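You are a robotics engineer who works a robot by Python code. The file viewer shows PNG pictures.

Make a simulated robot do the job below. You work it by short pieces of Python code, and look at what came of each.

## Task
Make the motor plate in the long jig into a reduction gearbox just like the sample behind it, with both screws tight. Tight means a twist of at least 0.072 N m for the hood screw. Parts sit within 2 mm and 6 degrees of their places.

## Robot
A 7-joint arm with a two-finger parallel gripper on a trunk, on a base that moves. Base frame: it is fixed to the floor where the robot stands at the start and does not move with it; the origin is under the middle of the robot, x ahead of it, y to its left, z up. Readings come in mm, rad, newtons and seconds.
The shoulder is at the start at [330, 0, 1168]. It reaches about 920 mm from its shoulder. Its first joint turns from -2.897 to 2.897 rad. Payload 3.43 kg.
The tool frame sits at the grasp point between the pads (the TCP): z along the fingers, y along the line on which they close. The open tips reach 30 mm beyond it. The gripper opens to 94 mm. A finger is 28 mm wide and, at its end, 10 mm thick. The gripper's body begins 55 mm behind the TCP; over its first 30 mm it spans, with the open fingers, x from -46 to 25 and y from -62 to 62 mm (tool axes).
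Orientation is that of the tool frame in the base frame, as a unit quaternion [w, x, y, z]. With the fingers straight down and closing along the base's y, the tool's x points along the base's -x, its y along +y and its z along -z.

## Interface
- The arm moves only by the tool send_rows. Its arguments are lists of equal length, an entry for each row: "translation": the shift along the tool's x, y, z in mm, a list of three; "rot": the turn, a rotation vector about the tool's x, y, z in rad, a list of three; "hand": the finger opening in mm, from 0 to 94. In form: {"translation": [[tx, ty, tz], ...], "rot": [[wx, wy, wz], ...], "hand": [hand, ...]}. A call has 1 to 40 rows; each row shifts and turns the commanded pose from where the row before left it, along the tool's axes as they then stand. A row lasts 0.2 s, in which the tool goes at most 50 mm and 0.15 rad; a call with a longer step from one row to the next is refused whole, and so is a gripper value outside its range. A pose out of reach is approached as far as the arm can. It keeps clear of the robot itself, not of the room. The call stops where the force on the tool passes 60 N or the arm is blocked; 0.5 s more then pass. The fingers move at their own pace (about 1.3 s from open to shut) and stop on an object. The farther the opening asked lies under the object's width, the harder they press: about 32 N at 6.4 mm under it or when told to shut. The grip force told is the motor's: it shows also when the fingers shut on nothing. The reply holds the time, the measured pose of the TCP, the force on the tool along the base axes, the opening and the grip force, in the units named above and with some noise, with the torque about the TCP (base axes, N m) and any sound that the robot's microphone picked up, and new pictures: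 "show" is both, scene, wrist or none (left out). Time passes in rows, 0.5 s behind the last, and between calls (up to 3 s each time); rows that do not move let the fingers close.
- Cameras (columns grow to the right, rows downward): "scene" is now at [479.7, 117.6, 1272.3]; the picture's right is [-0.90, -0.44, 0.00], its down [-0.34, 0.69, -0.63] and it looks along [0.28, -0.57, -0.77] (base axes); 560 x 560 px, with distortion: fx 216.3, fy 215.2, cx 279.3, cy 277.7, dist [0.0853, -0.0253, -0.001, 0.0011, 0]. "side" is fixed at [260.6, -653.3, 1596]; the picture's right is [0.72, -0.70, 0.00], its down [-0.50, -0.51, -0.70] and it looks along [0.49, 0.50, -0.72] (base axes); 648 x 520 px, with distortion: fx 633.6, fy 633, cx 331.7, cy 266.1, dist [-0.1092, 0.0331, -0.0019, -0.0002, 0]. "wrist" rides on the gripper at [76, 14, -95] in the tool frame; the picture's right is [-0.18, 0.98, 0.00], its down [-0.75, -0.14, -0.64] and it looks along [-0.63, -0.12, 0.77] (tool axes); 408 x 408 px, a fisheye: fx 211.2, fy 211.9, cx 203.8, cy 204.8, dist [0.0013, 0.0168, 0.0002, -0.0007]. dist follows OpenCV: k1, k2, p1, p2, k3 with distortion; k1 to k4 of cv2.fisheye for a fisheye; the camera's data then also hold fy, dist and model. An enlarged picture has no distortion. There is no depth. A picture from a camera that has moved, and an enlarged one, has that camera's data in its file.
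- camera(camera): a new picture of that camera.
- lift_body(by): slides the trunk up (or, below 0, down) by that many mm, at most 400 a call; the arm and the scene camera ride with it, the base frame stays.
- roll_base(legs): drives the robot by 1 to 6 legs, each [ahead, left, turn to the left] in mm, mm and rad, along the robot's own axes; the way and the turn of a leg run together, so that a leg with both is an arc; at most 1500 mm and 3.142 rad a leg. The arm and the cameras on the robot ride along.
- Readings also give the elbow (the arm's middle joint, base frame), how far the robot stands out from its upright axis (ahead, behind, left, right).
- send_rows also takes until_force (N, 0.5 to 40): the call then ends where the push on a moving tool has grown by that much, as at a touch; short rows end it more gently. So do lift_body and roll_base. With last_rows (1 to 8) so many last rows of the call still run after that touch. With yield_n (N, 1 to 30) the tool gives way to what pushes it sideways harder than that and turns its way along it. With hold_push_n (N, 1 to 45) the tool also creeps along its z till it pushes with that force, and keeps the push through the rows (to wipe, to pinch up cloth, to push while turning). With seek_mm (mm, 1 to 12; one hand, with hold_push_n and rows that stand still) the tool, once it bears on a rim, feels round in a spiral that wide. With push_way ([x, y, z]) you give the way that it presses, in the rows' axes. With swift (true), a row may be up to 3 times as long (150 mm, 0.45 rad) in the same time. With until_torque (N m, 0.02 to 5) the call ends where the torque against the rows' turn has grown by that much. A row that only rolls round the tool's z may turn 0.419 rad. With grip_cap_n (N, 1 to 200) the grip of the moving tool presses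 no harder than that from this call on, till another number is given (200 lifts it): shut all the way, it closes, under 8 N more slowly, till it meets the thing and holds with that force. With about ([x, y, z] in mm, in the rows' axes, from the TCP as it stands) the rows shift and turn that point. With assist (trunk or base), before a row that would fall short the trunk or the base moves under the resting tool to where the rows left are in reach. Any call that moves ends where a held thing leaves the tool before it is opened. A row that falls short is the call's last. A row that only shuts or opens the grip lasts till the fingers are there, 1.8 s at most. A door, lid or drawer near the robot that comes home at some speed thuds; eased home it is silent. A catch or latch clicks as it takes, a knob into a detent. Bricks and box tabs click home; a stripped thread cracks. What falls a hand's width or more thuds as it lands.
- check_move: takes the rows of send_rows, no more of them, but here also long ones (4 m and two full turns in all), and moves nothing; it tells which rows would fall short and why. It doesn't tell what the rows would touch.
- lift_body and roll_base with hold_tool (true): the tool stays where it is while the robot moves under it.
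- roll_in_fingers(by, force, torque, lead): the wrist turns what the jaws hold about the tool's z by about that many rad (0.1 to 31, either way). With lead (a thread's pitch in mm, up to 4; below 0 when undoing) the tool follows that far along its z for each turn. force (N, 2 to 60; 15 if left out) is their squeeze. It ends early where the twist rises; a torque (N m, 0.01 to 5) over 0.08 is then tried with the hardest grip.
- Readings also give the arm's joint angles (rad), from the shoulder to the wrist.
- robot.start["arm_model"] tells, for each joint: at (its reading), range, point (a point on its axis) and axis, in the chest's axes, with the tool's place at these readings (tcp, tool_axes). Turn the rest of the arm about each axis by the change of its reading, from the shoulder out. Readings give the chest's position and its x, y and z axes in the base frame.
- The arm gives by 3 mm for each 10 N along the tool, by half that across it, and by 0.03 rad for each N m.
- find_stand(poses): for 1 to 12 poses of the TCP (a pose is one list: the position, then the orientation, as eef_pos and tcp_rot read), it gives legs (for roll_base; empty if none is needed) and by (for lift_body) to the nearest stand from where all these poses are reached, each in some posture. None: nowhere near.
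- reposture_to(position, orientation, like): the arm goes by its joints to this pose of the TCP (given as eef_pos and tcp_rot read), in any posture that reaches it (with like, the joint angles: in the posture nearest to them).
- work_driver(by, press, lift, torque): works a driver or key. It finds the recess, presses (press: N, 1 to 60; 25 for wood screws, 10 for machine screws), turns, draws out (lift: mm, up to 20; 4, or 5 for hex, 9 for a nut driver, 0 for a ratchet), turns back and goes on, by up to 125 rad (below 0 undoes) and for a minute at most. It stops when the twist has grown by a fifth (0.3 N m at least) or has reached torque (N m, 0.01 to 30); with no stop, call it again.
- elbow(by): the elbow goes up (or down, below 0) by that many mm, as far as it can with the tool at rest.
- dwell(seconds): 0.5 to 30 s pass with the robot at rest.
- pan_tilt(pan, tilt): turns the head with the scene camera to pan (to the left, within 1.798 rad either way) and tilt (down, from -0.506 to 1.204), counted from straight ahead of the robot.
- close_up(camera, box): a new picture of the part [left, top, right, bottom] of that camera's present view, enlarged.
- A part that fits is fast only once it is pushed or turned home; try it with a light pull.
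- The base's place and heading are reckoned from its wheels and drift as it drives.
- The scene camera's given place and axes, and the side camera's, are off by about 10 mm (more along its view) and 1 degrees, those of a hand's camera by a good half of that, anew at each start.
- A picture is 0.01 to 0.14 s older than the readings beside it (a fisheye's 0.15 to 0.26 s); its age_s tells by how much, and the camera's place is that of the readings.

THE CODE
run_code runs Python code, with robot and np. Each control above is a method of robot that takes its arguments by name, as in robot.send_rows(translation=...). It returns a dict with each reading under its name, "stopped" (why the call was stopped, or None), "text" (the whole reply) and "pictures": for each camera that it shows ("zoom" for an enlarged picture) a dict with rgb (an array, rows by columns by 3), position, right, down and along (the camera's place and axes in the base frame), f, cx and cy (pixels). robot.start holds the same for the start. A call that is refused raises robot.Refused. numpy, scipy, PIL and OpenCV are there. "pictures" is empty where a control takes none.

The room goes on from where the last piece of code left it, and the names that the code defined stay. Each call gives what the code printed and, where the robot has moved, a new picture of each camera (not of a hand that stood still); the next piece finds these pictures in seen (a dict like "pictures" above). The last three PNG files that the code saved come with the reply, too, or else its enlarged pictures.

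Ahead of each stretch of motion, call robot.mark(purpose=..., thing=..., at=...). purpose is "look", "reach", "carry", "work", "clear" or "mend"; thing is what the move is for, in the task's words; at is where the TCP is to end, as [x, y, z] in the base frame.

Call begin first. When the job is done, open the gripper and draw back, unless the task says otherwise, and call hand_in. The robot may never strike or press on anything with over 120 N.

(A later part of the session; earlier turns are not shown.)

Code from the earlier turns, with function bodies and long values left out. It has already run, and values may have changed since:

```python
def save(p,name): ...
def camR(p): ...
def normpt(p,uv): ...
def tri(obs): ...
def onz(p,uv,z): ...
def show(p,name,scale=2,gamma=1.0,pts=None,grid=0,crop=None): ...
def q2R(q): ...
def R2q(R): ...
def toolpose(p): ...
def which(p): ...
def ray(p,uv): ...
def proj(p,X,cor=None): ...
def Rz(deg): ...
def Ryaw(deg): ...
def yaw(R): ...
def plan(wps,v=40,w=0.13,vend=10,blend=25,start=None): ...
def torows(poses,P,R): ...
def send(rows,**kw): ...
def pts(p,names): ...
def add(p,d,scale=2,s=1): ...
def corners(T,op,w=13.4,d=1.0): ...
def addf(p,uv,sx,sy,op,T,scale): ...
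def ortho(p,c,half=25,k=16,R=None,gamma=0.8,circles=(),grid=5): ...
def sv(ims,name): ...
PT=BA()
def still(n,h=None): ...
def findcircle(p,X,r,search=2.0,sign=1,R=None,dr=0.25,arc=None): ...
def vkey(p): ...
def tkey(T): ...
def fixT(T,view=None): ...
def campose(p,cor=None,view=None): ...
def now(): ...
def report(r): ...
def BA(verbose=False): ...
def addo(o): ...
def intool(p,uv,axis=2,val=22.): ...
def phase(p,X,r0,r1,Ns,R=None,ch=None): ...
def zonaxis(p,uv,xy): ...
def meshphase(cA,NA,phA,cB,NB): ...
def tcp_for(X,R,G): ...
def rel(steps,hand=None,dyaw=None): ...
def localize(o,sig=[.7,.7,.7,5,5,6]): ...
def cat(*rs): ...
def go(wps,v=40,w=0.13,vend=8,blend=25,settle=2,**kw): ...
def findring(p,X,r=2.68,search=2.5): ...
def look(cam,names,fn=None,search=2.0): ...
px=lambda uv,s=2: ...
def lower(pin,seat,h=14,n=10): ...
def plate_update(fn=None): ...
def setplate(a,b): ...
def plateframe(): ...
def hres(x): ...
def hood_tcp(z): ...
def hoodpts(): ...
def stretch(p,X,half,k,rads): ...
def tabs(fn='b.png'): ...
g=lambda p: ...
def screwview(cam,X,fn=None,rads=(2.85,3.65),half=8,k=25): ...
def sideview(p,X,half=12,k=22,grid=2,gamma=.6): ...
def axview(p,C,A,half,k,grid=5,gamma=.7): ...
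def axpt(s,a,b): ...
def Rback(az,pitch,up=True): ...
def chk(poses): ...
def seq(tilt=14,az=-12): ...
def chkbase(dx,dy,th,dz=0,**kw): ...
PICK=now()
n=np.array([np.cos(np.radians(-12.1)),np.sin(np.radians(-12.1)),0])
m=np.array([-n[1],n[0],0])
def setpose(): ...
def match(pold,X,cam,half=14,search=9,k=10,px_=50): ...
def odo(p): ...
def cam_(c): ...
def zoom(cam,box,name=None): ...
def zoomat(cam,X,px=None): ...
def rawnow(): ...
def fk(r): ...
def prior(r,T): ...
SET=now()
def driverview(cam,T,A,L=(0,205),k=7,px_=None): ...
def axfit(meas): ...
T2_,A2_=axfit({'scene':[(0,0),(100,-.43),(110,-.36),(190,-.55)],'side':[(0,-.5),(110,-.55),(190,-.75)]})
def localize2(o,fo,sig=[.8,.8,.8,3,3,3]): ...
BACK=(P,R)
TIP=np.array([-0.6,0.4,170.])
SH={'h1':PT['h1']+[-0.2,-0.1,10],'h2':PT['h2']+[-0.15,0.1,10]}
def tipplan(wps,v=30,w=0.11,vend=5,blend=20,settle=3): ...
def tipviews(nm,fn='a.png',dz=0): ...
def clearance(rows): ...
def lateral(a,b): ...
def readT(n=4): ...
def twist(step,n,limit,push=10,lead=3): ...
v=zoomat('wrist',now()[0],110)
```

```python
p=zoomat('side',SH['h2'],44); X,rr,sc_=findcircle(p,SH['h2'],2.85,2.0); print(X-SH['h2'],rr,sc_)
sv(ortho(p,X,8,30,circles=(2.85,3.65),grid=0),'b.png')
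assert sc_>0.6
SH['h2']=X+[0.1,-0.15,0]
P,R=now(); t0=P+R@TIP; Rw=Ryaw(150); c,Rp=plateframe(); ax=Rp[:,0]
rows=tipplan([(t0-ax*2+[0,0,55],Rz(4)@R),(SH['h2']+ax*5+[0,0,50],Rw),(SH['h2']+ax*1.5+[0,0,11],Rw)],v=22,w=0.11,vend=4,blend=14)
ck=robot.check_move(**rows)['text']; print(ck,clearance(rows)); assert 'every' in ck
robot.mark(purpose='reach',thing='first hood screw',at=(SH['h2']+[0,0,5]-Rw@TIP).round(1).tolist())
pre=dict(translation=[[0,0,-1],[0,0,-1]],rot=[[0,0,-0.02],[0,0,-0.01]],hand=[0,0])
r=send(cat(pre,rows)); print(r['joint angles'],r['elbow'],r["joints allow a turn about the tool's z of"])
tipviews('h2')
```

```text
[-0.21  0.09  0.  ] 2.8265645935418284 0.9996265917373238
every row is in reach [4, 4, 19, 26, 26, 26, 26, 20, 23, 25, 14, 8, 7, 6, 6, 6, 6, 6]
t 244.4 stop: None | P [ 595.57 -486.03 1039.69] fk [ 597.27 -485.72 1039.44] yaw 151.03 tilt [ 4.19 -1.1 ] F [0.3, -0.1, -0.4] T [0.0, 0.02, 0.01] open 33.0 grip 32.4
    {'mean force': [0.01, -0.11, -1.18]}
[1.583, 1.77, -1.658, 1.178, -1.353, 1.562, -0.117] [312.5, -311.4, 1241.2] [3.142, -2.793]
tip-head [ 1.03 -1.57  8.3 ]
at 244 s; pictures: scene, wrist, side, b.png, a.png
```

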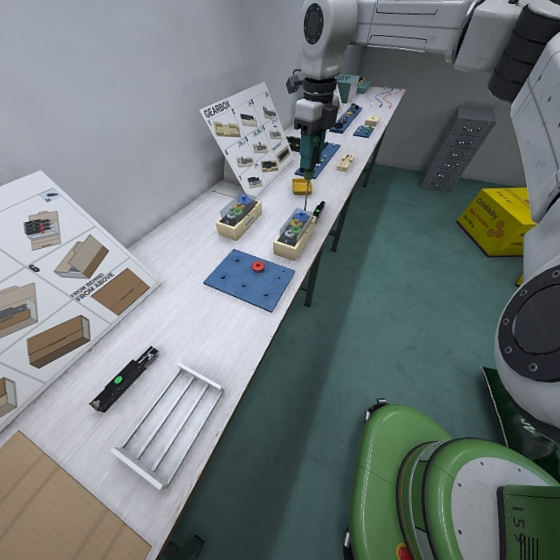

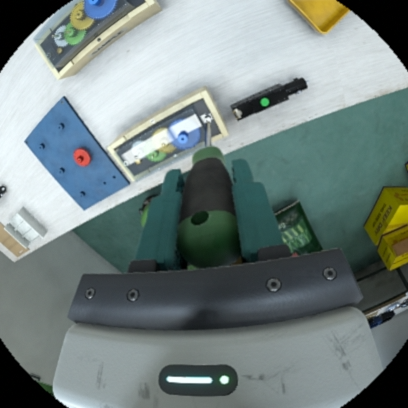

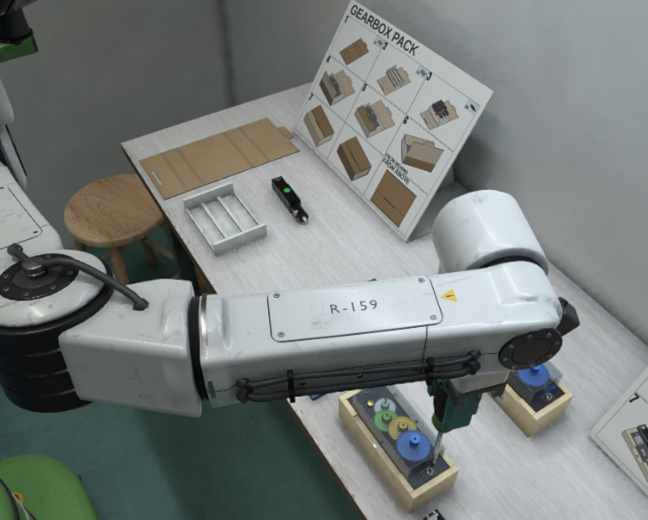

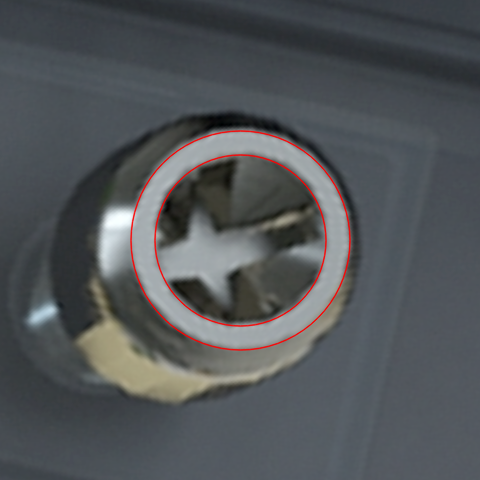

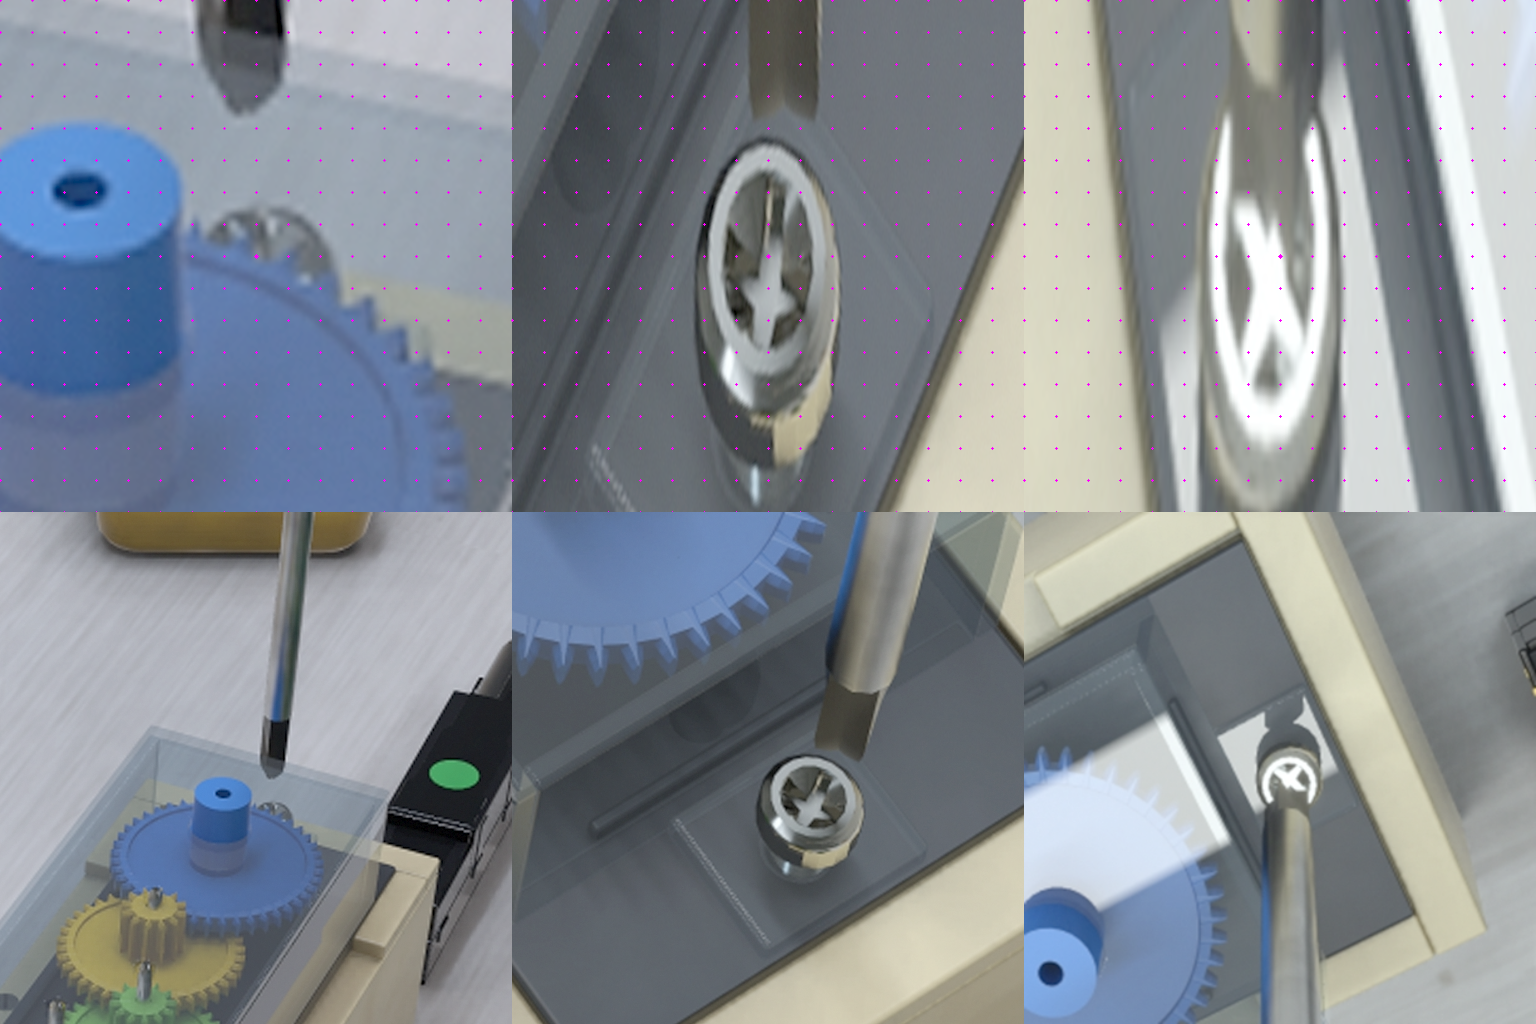

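```python
d=lateral(-1.3,1.0); print(d)
r=send(cat(rel([[-d[0]/2,-d[1]/2,-1.8]]*2),still(1)))
P,R=now()
robot.mark(purpose='work',thing='first hood screw',at=(SH['h2']-[0,0,6]-R@TIP).round(1).tolist())
r=report(robot.work_driver(by=40,press=10,lift=4,torque=0.13)); print(r['text'][-200:])
tipviews('h2',dz=-1.9)
```

```text
[ 1.35 -0.44]
t 245.1 stop: None | P [ 594.39 -485.05 1035.79] fk [ 595.73 -485.22 1035.46] yaw 151.13 tilt [ 4.26 -2.21] F [1.2, -0.1, -1.2] T [0.0, 0.01, 0.01] open 33.0 grip 31.5
t 304.9 stop: None | P [ 592.61 -484.88 1031.1 ] fk [ 593.65 -484.26 1030.64] yaw 9.40 tilt [0.46 0.75] F [-0.4, 0.1, -1.4] T [0.0, -0.01, -0.02] open 32.6 grip 32.3
    {'turned': 15.499}
.0, 450.0, 329.0, 577.0]
chest position: [355.1, 51.4, 1167.0]
chest axes: [[0.9794, -0.2021, -0.0002], [0.2021, 0.9794, 0.0001], [0.0001, -0.0002, 1.0]]
head pan, tilt: [-1.117, 0.883]
turned: 15.499
tip-head [-1.32  0.45 -0.29]
at 305 s; pictures: scene, wrist, side, a.png
```

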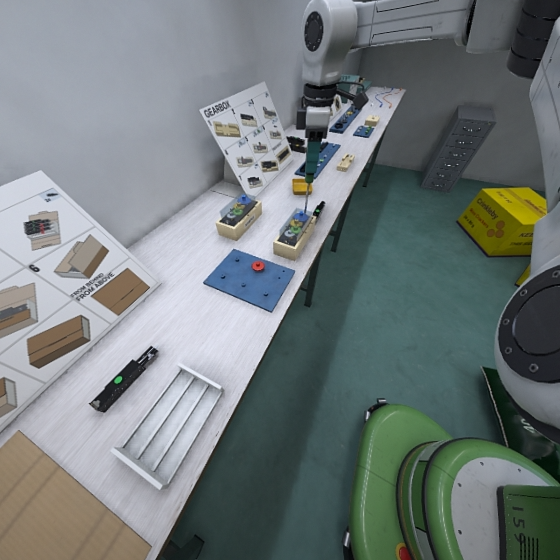

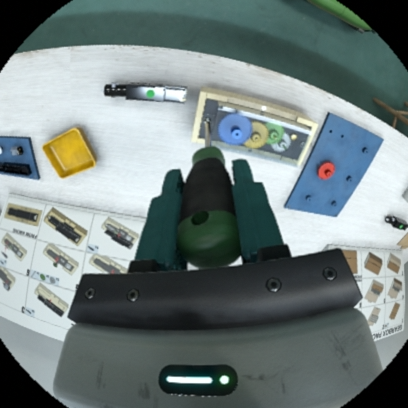

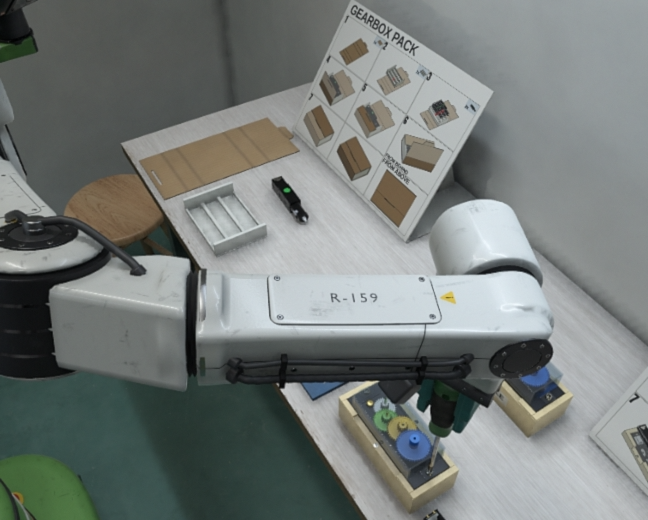

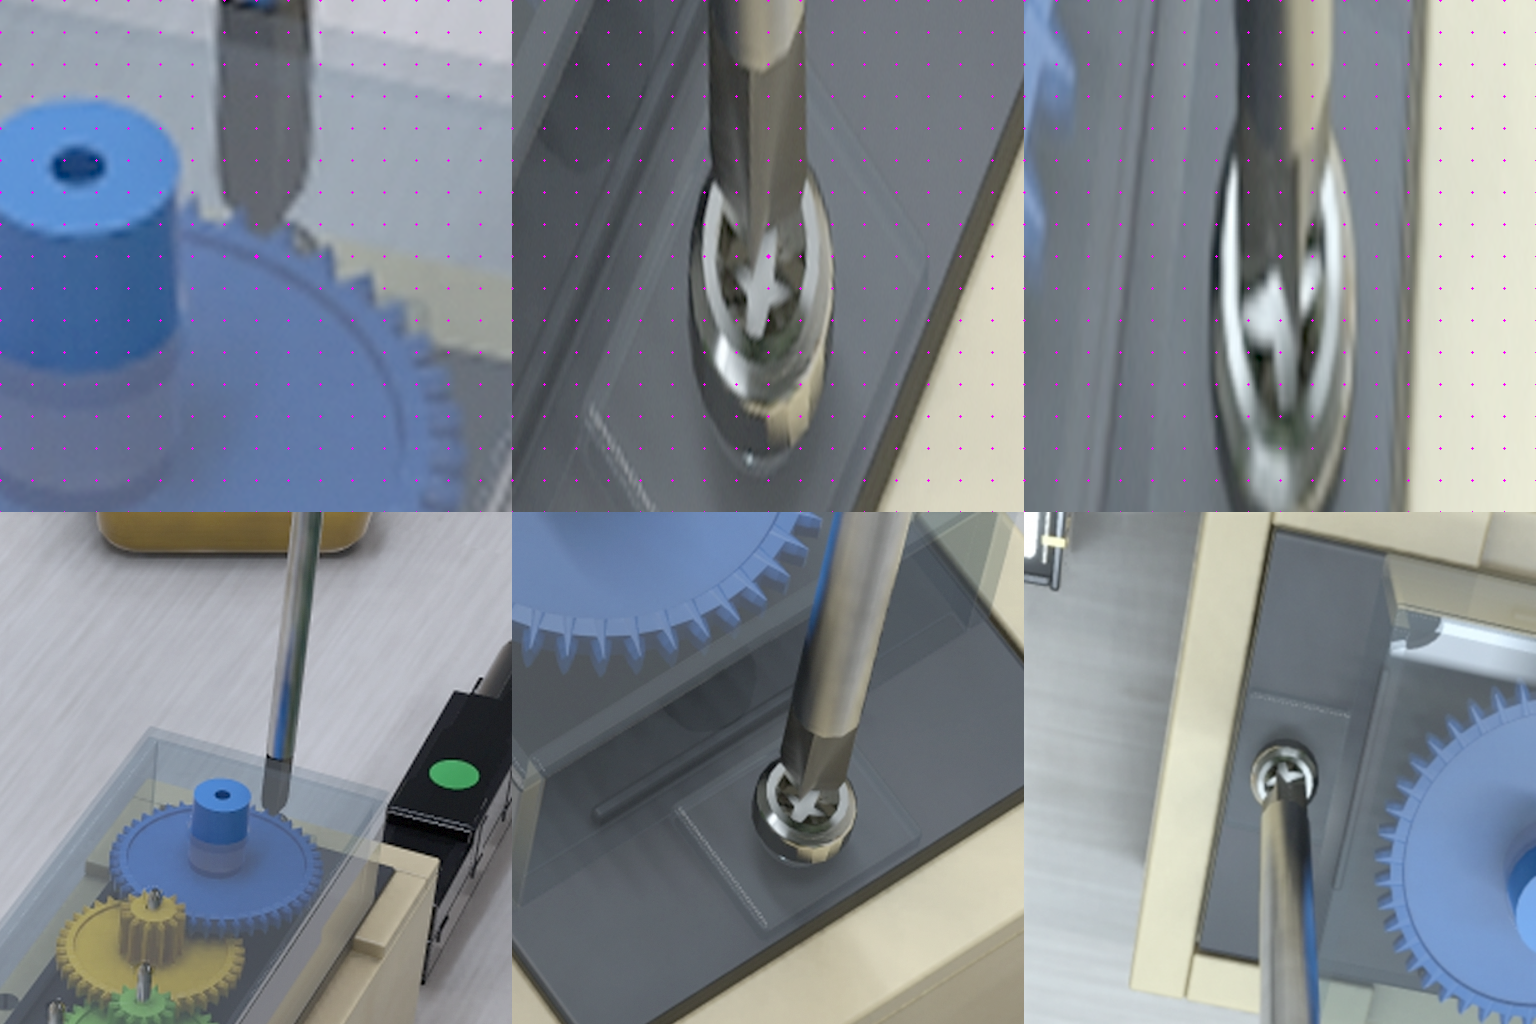

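```python
r=report(robot.work_driver(by=30,press=10,lift=4,torque=0.13)); print(r['text'][-200:])
tipviews('h2',dz=-3.1)
```

```text
t 338.4 stop: the twist has grown | P [ 592.19 -484.21 1025.3 ] fk [ 593.22 -483.62 1024.4 ] yaw 168.88 tilt [18.77 -7.73] F [-0.1, -0.8, 1.1] T [0.0, 0.0, 0.02] open 32.6 grip 32.6
    {'turned': 10.071}
t position: [354.7, 51.3, 1166.5]
chest axes: [[0.9794, -0.2021, -0.0001], [0.2021, 0.9794, 0.0001], [0.0001, -0.0001, 1.0]]
head pan, tilt: [-1.117, 0.883]
turned: 10.071
stopped: the twist has grown
tip-head [ 0.18 -1.09 -6.06]
at 338 s; pictures: scene, wrist, side, a.png
```

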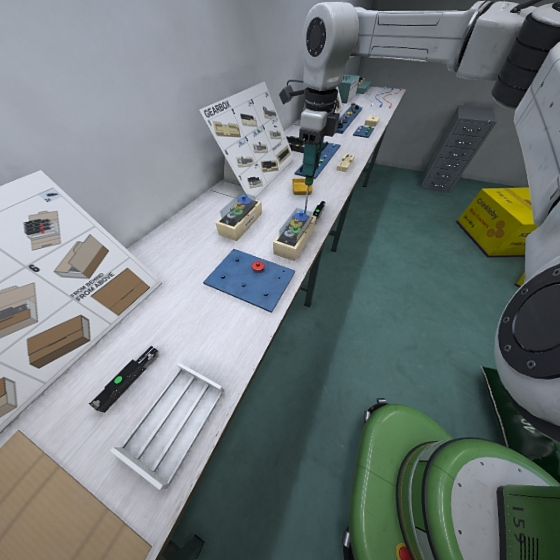

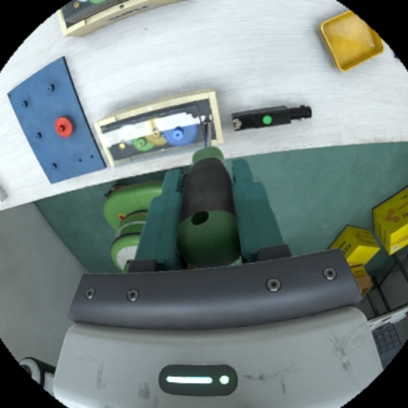

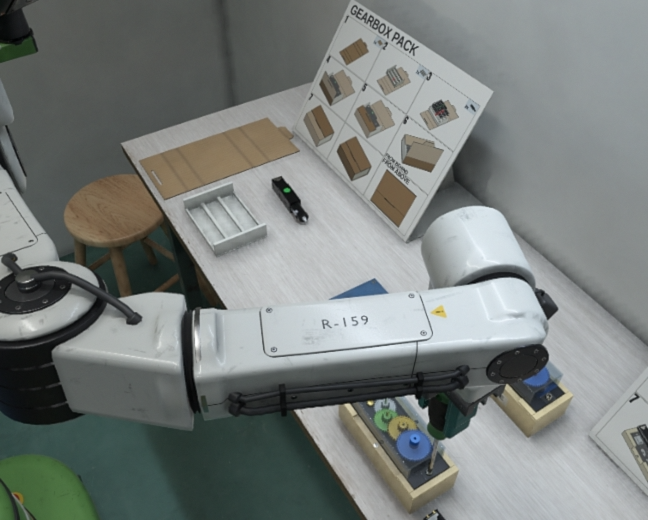

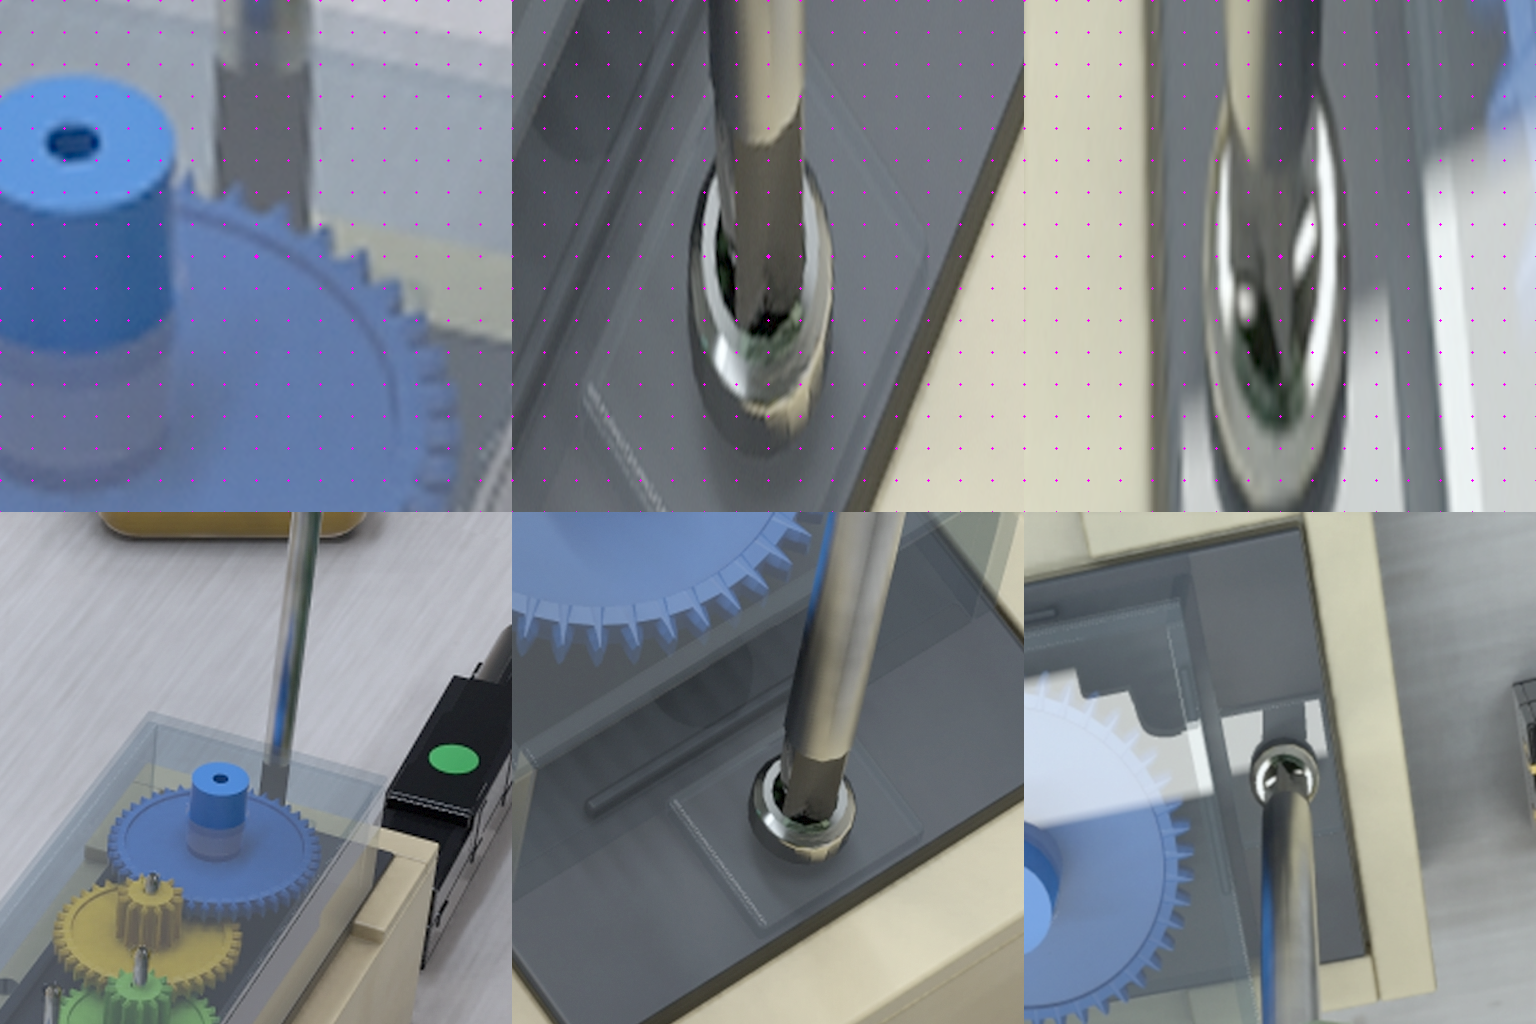

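```python
r=send(dict(translation=[[0,0,1.6],[0,0,1.6]]+[[0,0,0]]*4,rot=[[0,0,0]]*2+[[0,0,0.025]]*4,hand=[0]*6))
tw=readT(2)
for i in range(6):
    if tw>0.125: break
    r=send(dict(translation=[[0,0,0]]*3,rot=[[0,0,0.015]]*3,hand=[0]*3)); tw=readT(2)
tw=readT(3)
```

```text
t 340.1 stop: None | P [ 592.25 -484.31 1024.77] fk [ 593.32 -483.99 1024.76] yaw 163.05 tilt [19.29 -6.92] F [0.2, 0.9, 7.9] T [0.06, 0.05, 0.05] open 32.6 grip 32.0
t 341.1 stop: None | P [ 592.32 -484.32 1024.81] fk [ 593.78 -484.   1024.9 ] yaw 162.92 tilt [19.05 -6.77] F [-1.2, 0.1, 7.6] T [0.08, 0.07, 0.0] open 32.6 grip 32.1
    {'mean force': [-0.42, 0.46, 7.12]}
twist [-0. -0.] mean -0.001 F [-0.67  0.57  7.34]
t 342.0 stop: None | P [ 592.93 -484.4  1025.24] fk [ 594.36 -483.6  1024.33] yaw 160.60 tilt [16.19 -5.23] F [-1.5, 0.4, 8.0] T [0.05, 0.05, 0.08] open 32.6 grip 31.8
t 343.0 stop: None | P [ 593.01 -484.39 1025.2 ] fk [ 594.36 -483.6  1024.33] yaw 160.57 tilt [15.97 -5.2 ] F [-0.5, 0.2, 7.3] T [0.06, 0.02, 0.07] open 32.6 grip 32.0
    {'mean force': [-0.41, 0.59, 7.69]}
twist [0.06 0.07] mean 0.064 F [-0.27  0.41  7.72]
t 344.0 stop: None | P [ 594.1  -484.4  1025.57] fk [ 595.07 -483.63 1023.8 ] yaw 158.11 tilt [ 9.41 -6.51] F [-1.0, 0.6, 7.6] T [0.04, 0.15, 0.21] open 32.6 grip 32.3
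t 345.0 stop: None | P [ 594.08 -484.42 1025.56] fk [ 595.11 -483.6  1023.8 ] yaw 158.09 tilt [ 9.61 -6.5 ] F [-0.8, 0.8, 8.1] T [0.05, 0.2, 0.21] open 32.6 grip 31.8
    {'mean force': [-1.07, 0.23, 7.55]}
twist [0.2  0.21] mean 0.206 F [-1.25  0.18  7.77]
t 346.5 stop: None | P [ 594.09 -484.42 1025.56] fk [ 595.11 -483.6  1023.8 ] yaw 158.08 tilt [ 9.83 -6.6 ] F [-0.6, 0.6, 7.3] T [0.04, 0.19, 0.17] open 32.6 grip 32.4
    {'mean force': [-1.32, 0.2, 7.6]}
twist [0.16 0.19 0.17] mean 0.174 F [-1.14  0.11  7.63]
at 347 s; pictures: scene, wrist, side
```

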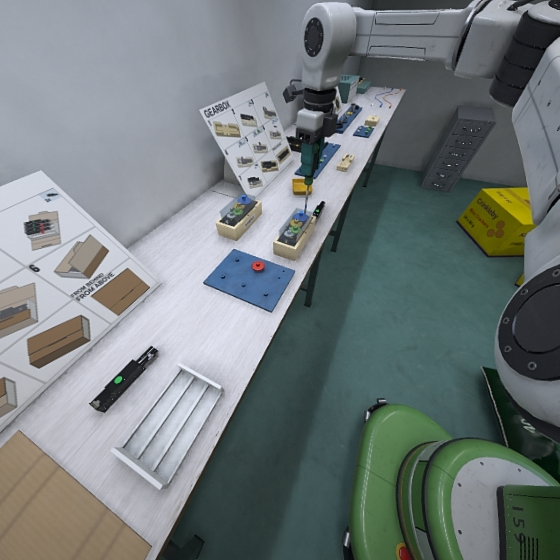

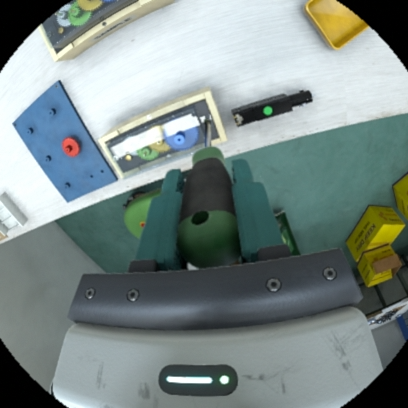

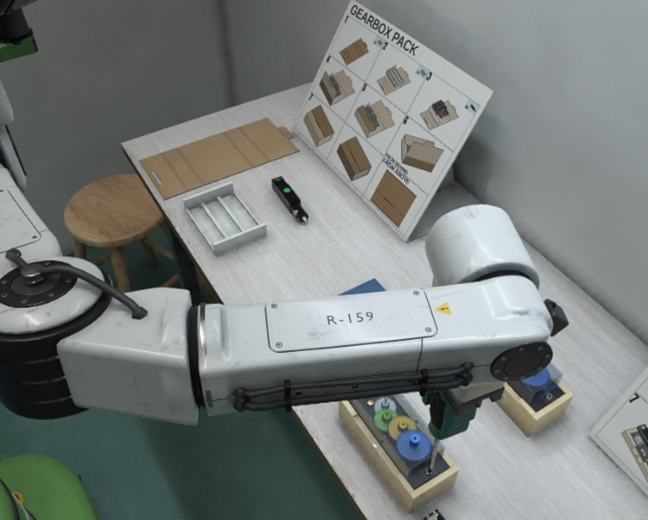

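```python
P,R=now(); t0=P+R@TIP; tb=BACK[0]+BACK[1]@TIP
way=[(t0+ax*2+[0,0,52],Rz(3)@R),(np.array([690,-410,915.]),Rback(-12,78)),(np.array([750,-355,915.]),Rback(6,48)),(np.array([750,-335,912.]),Rback(2,22)),(tb+m*10+n*4+[0,0,88],BACK[1]),(tb+m*9+[0,0,32],BACK[1])]
rows=tipplan(way,v=22,w=0.11,vend=5,blend=16)
ck=robot.check_move(**rows)['text']; print(len(rows['hand']),ck,clearance(rows))
rest=[BACK,(BACK[0]-n*10+[0,0,48],BACK[1]),(SET[0]-SET[1][:,2]*40,SET[1]),SET,(SET[0]+[0,0,105],SET[1]),(PICK[0]-PICK[1][:,2]*105,PICK[1]),PICK]
print(chk([(a-b@TIP,b) for a,b in way]+rest))
```

```text
31 every row is in reach [6, 6, 19, 24, 26, 29, 37, 47, 57, 65, 72, 80, 86, 91, 87, 78, 68, 59, 50, 43, 34, 33, 27, 16, 12, 11, 11, 11, 11, 11, 11]
would fall short: row 13 (row 13: joint 4 at its end (1 is at the shoulder); short by 8.0 mm and 0.0 rad; another posture of the arm reaches the last pose; with assist the robot looks for a place from which the rows are in reach)
at 347 s; pictures: scene, wrist, side
```

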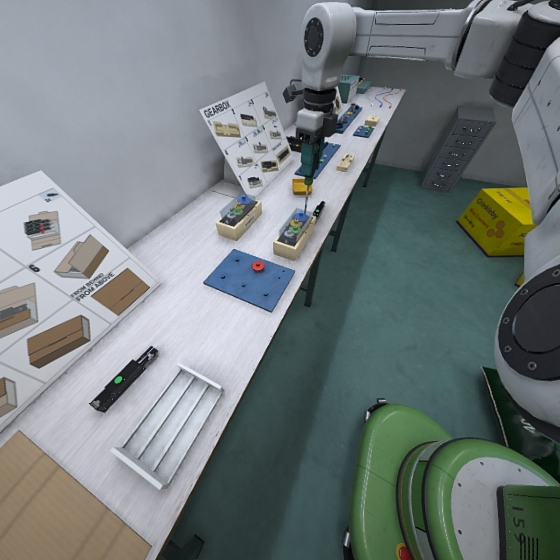

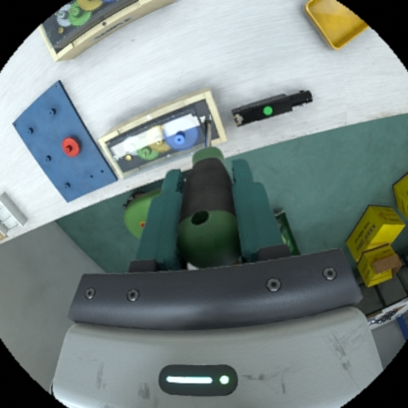

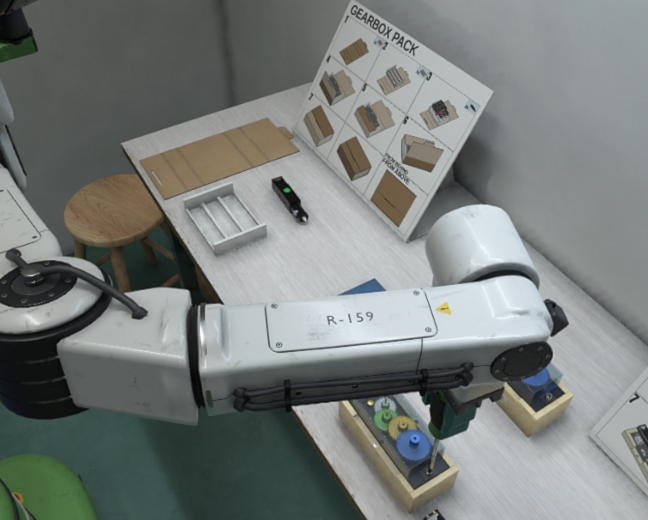

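```python
robot.mark(purpose='carry',thing='screwdriver',at=BACK[0].round(1).tolist())
pre=dict(translation=[[0,0,-1.2],[0,0,-1.2]],rot=[[0,0,-0.006],[0,0,0]],hand=[0,0])
r=send(cat(pre,rows)); print(r['joint angles'],r['elbow'])
o=look('wrist',['red'],search=5); localize(o,sig=[.8,.8,.8,3,3,3]); P,R=now()
print('tcp',(P-BACK[0])@np.array([n,m,[0,0,1]]).T,'tip',(P+R@TIP-tb)@np.array([n,m,[0,0,1]]).T)
sv(np.vstack([driverview(c,P+R@TIP,-R[:,2]) for c in ('scene','side')]),'a.png')
v=zoomat('side',PT['pin3']-[0,0,10],130); show(v,'b.png',1.5,0.75)
```

```text
t 353.2 stop: None | P [ 546.56 -285.21  846.45] fk [ 547.45 -284.91  845.94] yaw 168.02 tilt [ 976.85 -207.37] F [-0.1, -0.3, 0.0] T [0.02, 0.04, -0.01] open 32.6 grip 32.2
    {'mean force': [0.21, 0.08, -1.1]}
[2.857, 0.75, -2.274, 1.923, -0.845, 0.536, -1.799] [119.1, 5.5, 881.1]
wrist red d [ 3.36 -0.04] r 1.49 sc 0.92
view shift [-0.38  0.14 -0.98 -0.2   1.83  0.38] res mm [0.   0.03]
tcp [-0.07  9.63 28.98] tip [ 0.   10.02 30.07]
at 353 s; pictures: scene, wrist, side, a.png, b.png
```

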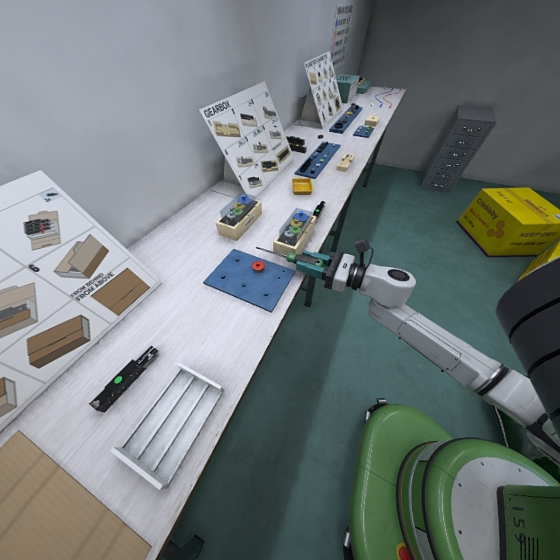

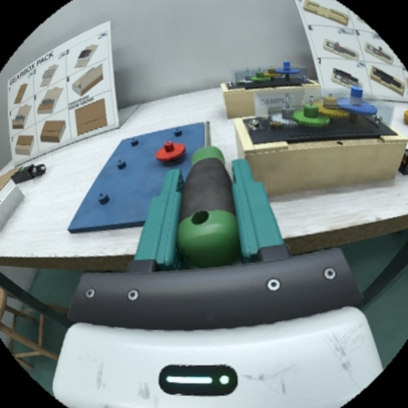

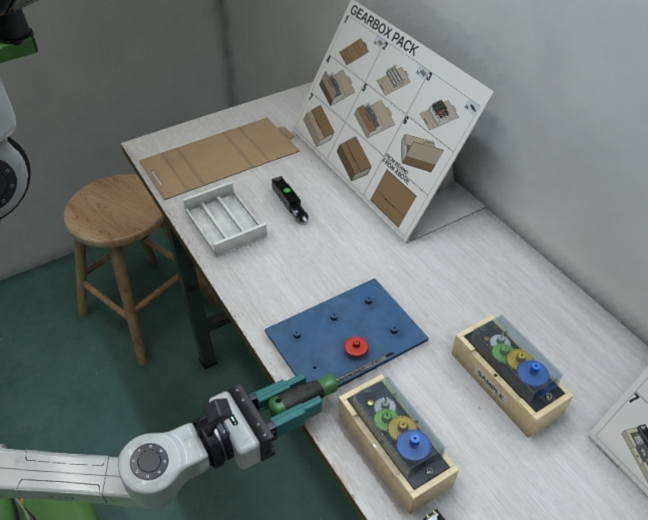

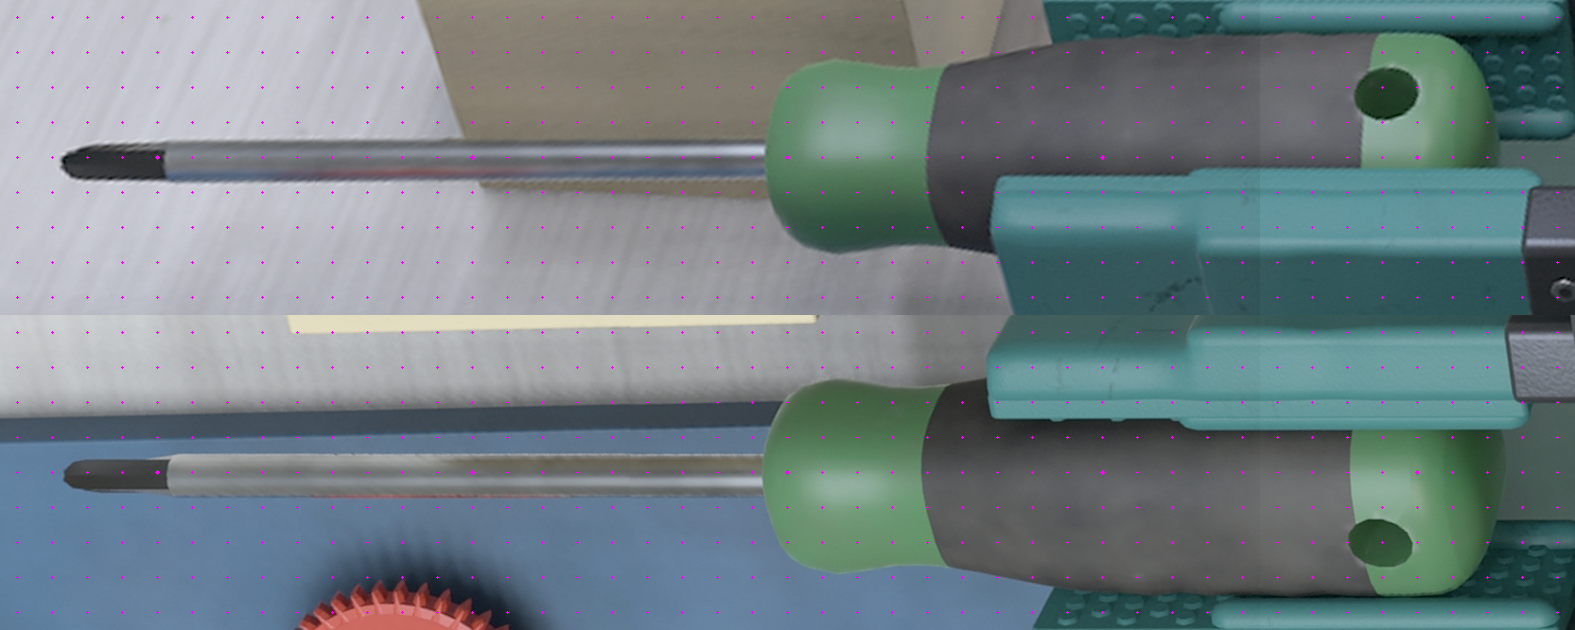

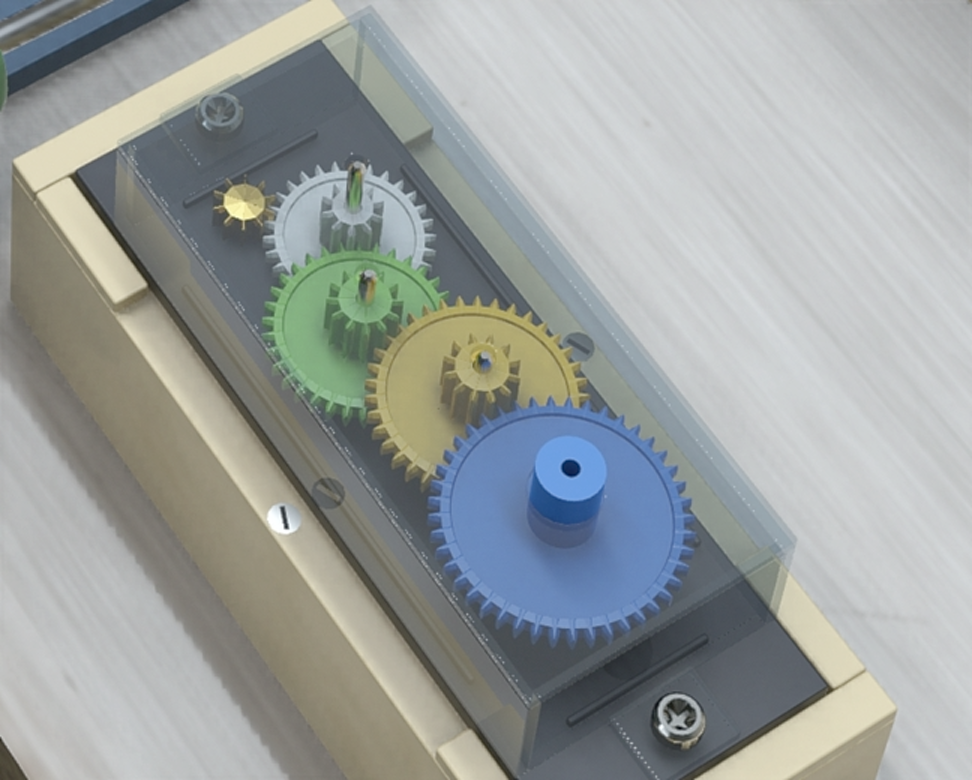

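```python
rows=plan([(BACK[0]+[0,0,13],BACK[1],None),(BACK[0]-[0,0,3],BACK[1],None)],v=5,vend=1.2,blend=5)
ck=robot.check_move(**rows)['text']; print(len(rows['hand']),ck); print(chk(rest)); assert 'every' in ck
r=send(rows,until_force=2); print(r['joint angles'],r['elbow'])
o=look('wrist',['red'],search=5); localize(o,sig=[.8,.8,.8,3,3,3]); P,R=now()
print('tcp',(P-BACK[0])@np.array([n,m,[0,0,1]]).T,'tip',(P+R@TIP-tb)@np.array([n,m,[0,0,1]]).T)
sv(np.vstack([driverview(c,T2_,A2_) for c in ('scene','side')]),'a.png')
```

```text
11 every row is in reach
every row is in reach
t 356.1 stop: stopped in row 11: the force on the tool changed by as much as was asked; the commanded pose now lies on the row's line, as far along as the tool got | P [ 544.24 -293.99  817.79] fk [ 545.93 -293.42  817.29] yaw 167.77 tilt [ 975.46 -211.48] F [0.2, 0.6, -2.4] T [0.01, 0.05, 0.02] open 32.6 grip 31.6
    {'stopped in row 11': "the force on the tool changed by as much as was asked; the commanded pose now lies on the row's line, as far along as the tool got"}
[2.862, 0.707, -2.276, 1.833, -0.827, 0.583, -1.861] [135.4, 6.9, 871.8]
wrist red d [4.02 0.08] r 1.48 sc 0.85
view shift [-0.26  0.19 -0.9  -0.35  1.6   0.48] res mm [0.   0.02]
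tcp [-0.4   0.62  0.39] tip [-0.42  0.3   0.06]
at 356 s; pictures: scene, wrist, side, a.png
```

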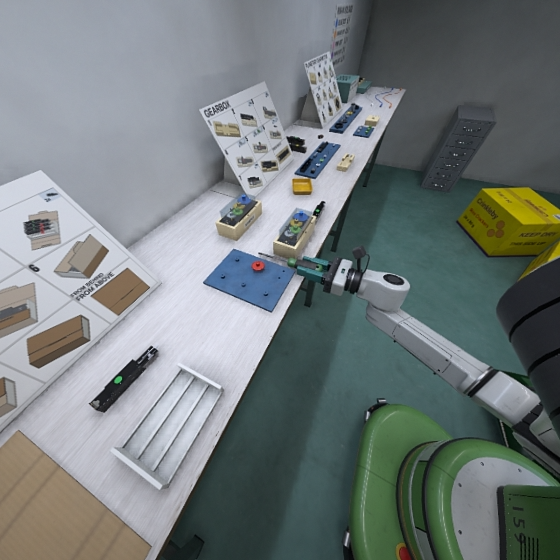

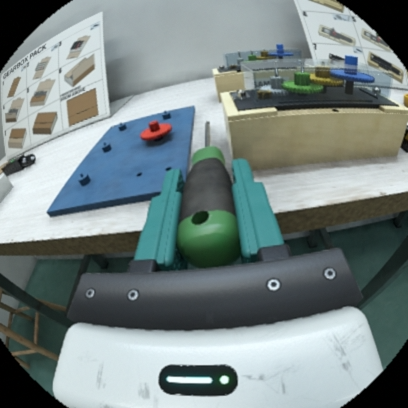

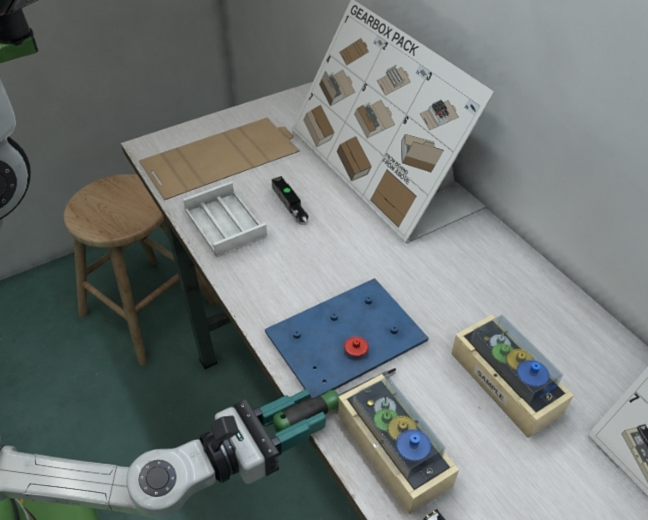

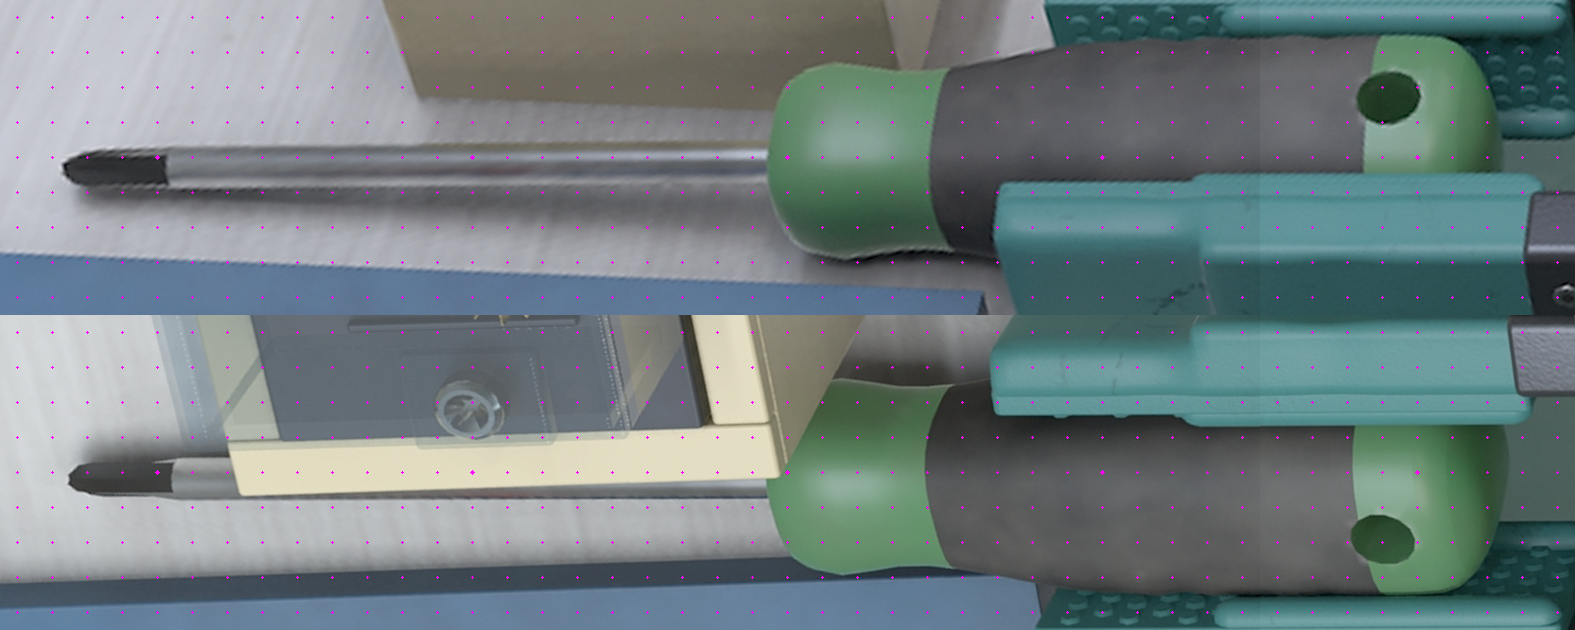

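```python
robot.mark(purpose='clear',thing='screwdriver',at=(P-n*10+[0,0,48]).round(1).tolist())
r=send(still(3,50))
P,R=now(); Pt=SET[0]-n*2+m*0.8-[0,0,0.5]; Rs=SET[1]
wps=[(P-n*10+[0,0,48],None,50),(Pt-Rs[:,2]*42,Rs,46),(Pt-Rs[:,2]*28,Rs,46)]
rows=plan(wps,v=16,w=0.11,vend=5,blend=14); ck=robot.check_move(**rows)['text']; print(len(rows['hand']),ck); assert 'every' in ck
robot.mark(purpose='reach',thing='screwdriver',at=Pt.round(1).tolist())
r=send(cat(rows,still(3,46))); print(r['joint angles'],r['elbow'])
o=look('wrist',['red'],search=5); localize(o,sig=[.8,.8,.8,3,3,3]); P,R=now()
print('in tool',R.T@(T2_+A2_*150-P),R.T@A2_)
sv(np.vstack([driverview(c,T2_,A2_) for c in ('scene','wrist')]),'a.png')
```

```text
t 357.2 stop: None | P [ 544.03 -294.15  817.37] fk [ 544.88 -294.18  816.41] yaw 167.77 tilt [ 975.46 -211.51] F [0.1, -0.3, -1.1] T [0.02, -0.01, -0.02] open 49.8 grip 0.0
    {'mean force': [0.18, 0.03, -0.16]}
21 every row is in reach
t 362.1 stop: None | P [ 557.17 -310.39  866.58] fk [ 557.71 -309.84  865.93] yaw 166.92 tilt [ 56.56 230.4 ] F [0.9, 0.3, 0.3] T [0.0, -0.01, 0.0] open 45.8 grip 0.0
    {'mean force': [-0.18, -0.16, -0.03]}
[1.599, 1.948, -2.351, 1.787, -0.92, 0.817, -0.318] [300.1, -299.0, 1276.8]
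wrist red d [ 0.1  -0.14] r 1.45 sc 1.01
view shift [-0.1   0.09  0.02  0.06  0.01  0.23] res mm [-0.  0.]
in tool [ 4.23 -0.37 53.22] [-1.   -0.   -0.07]
at 362 s; pictures: scene, wrist, side, a.png
```

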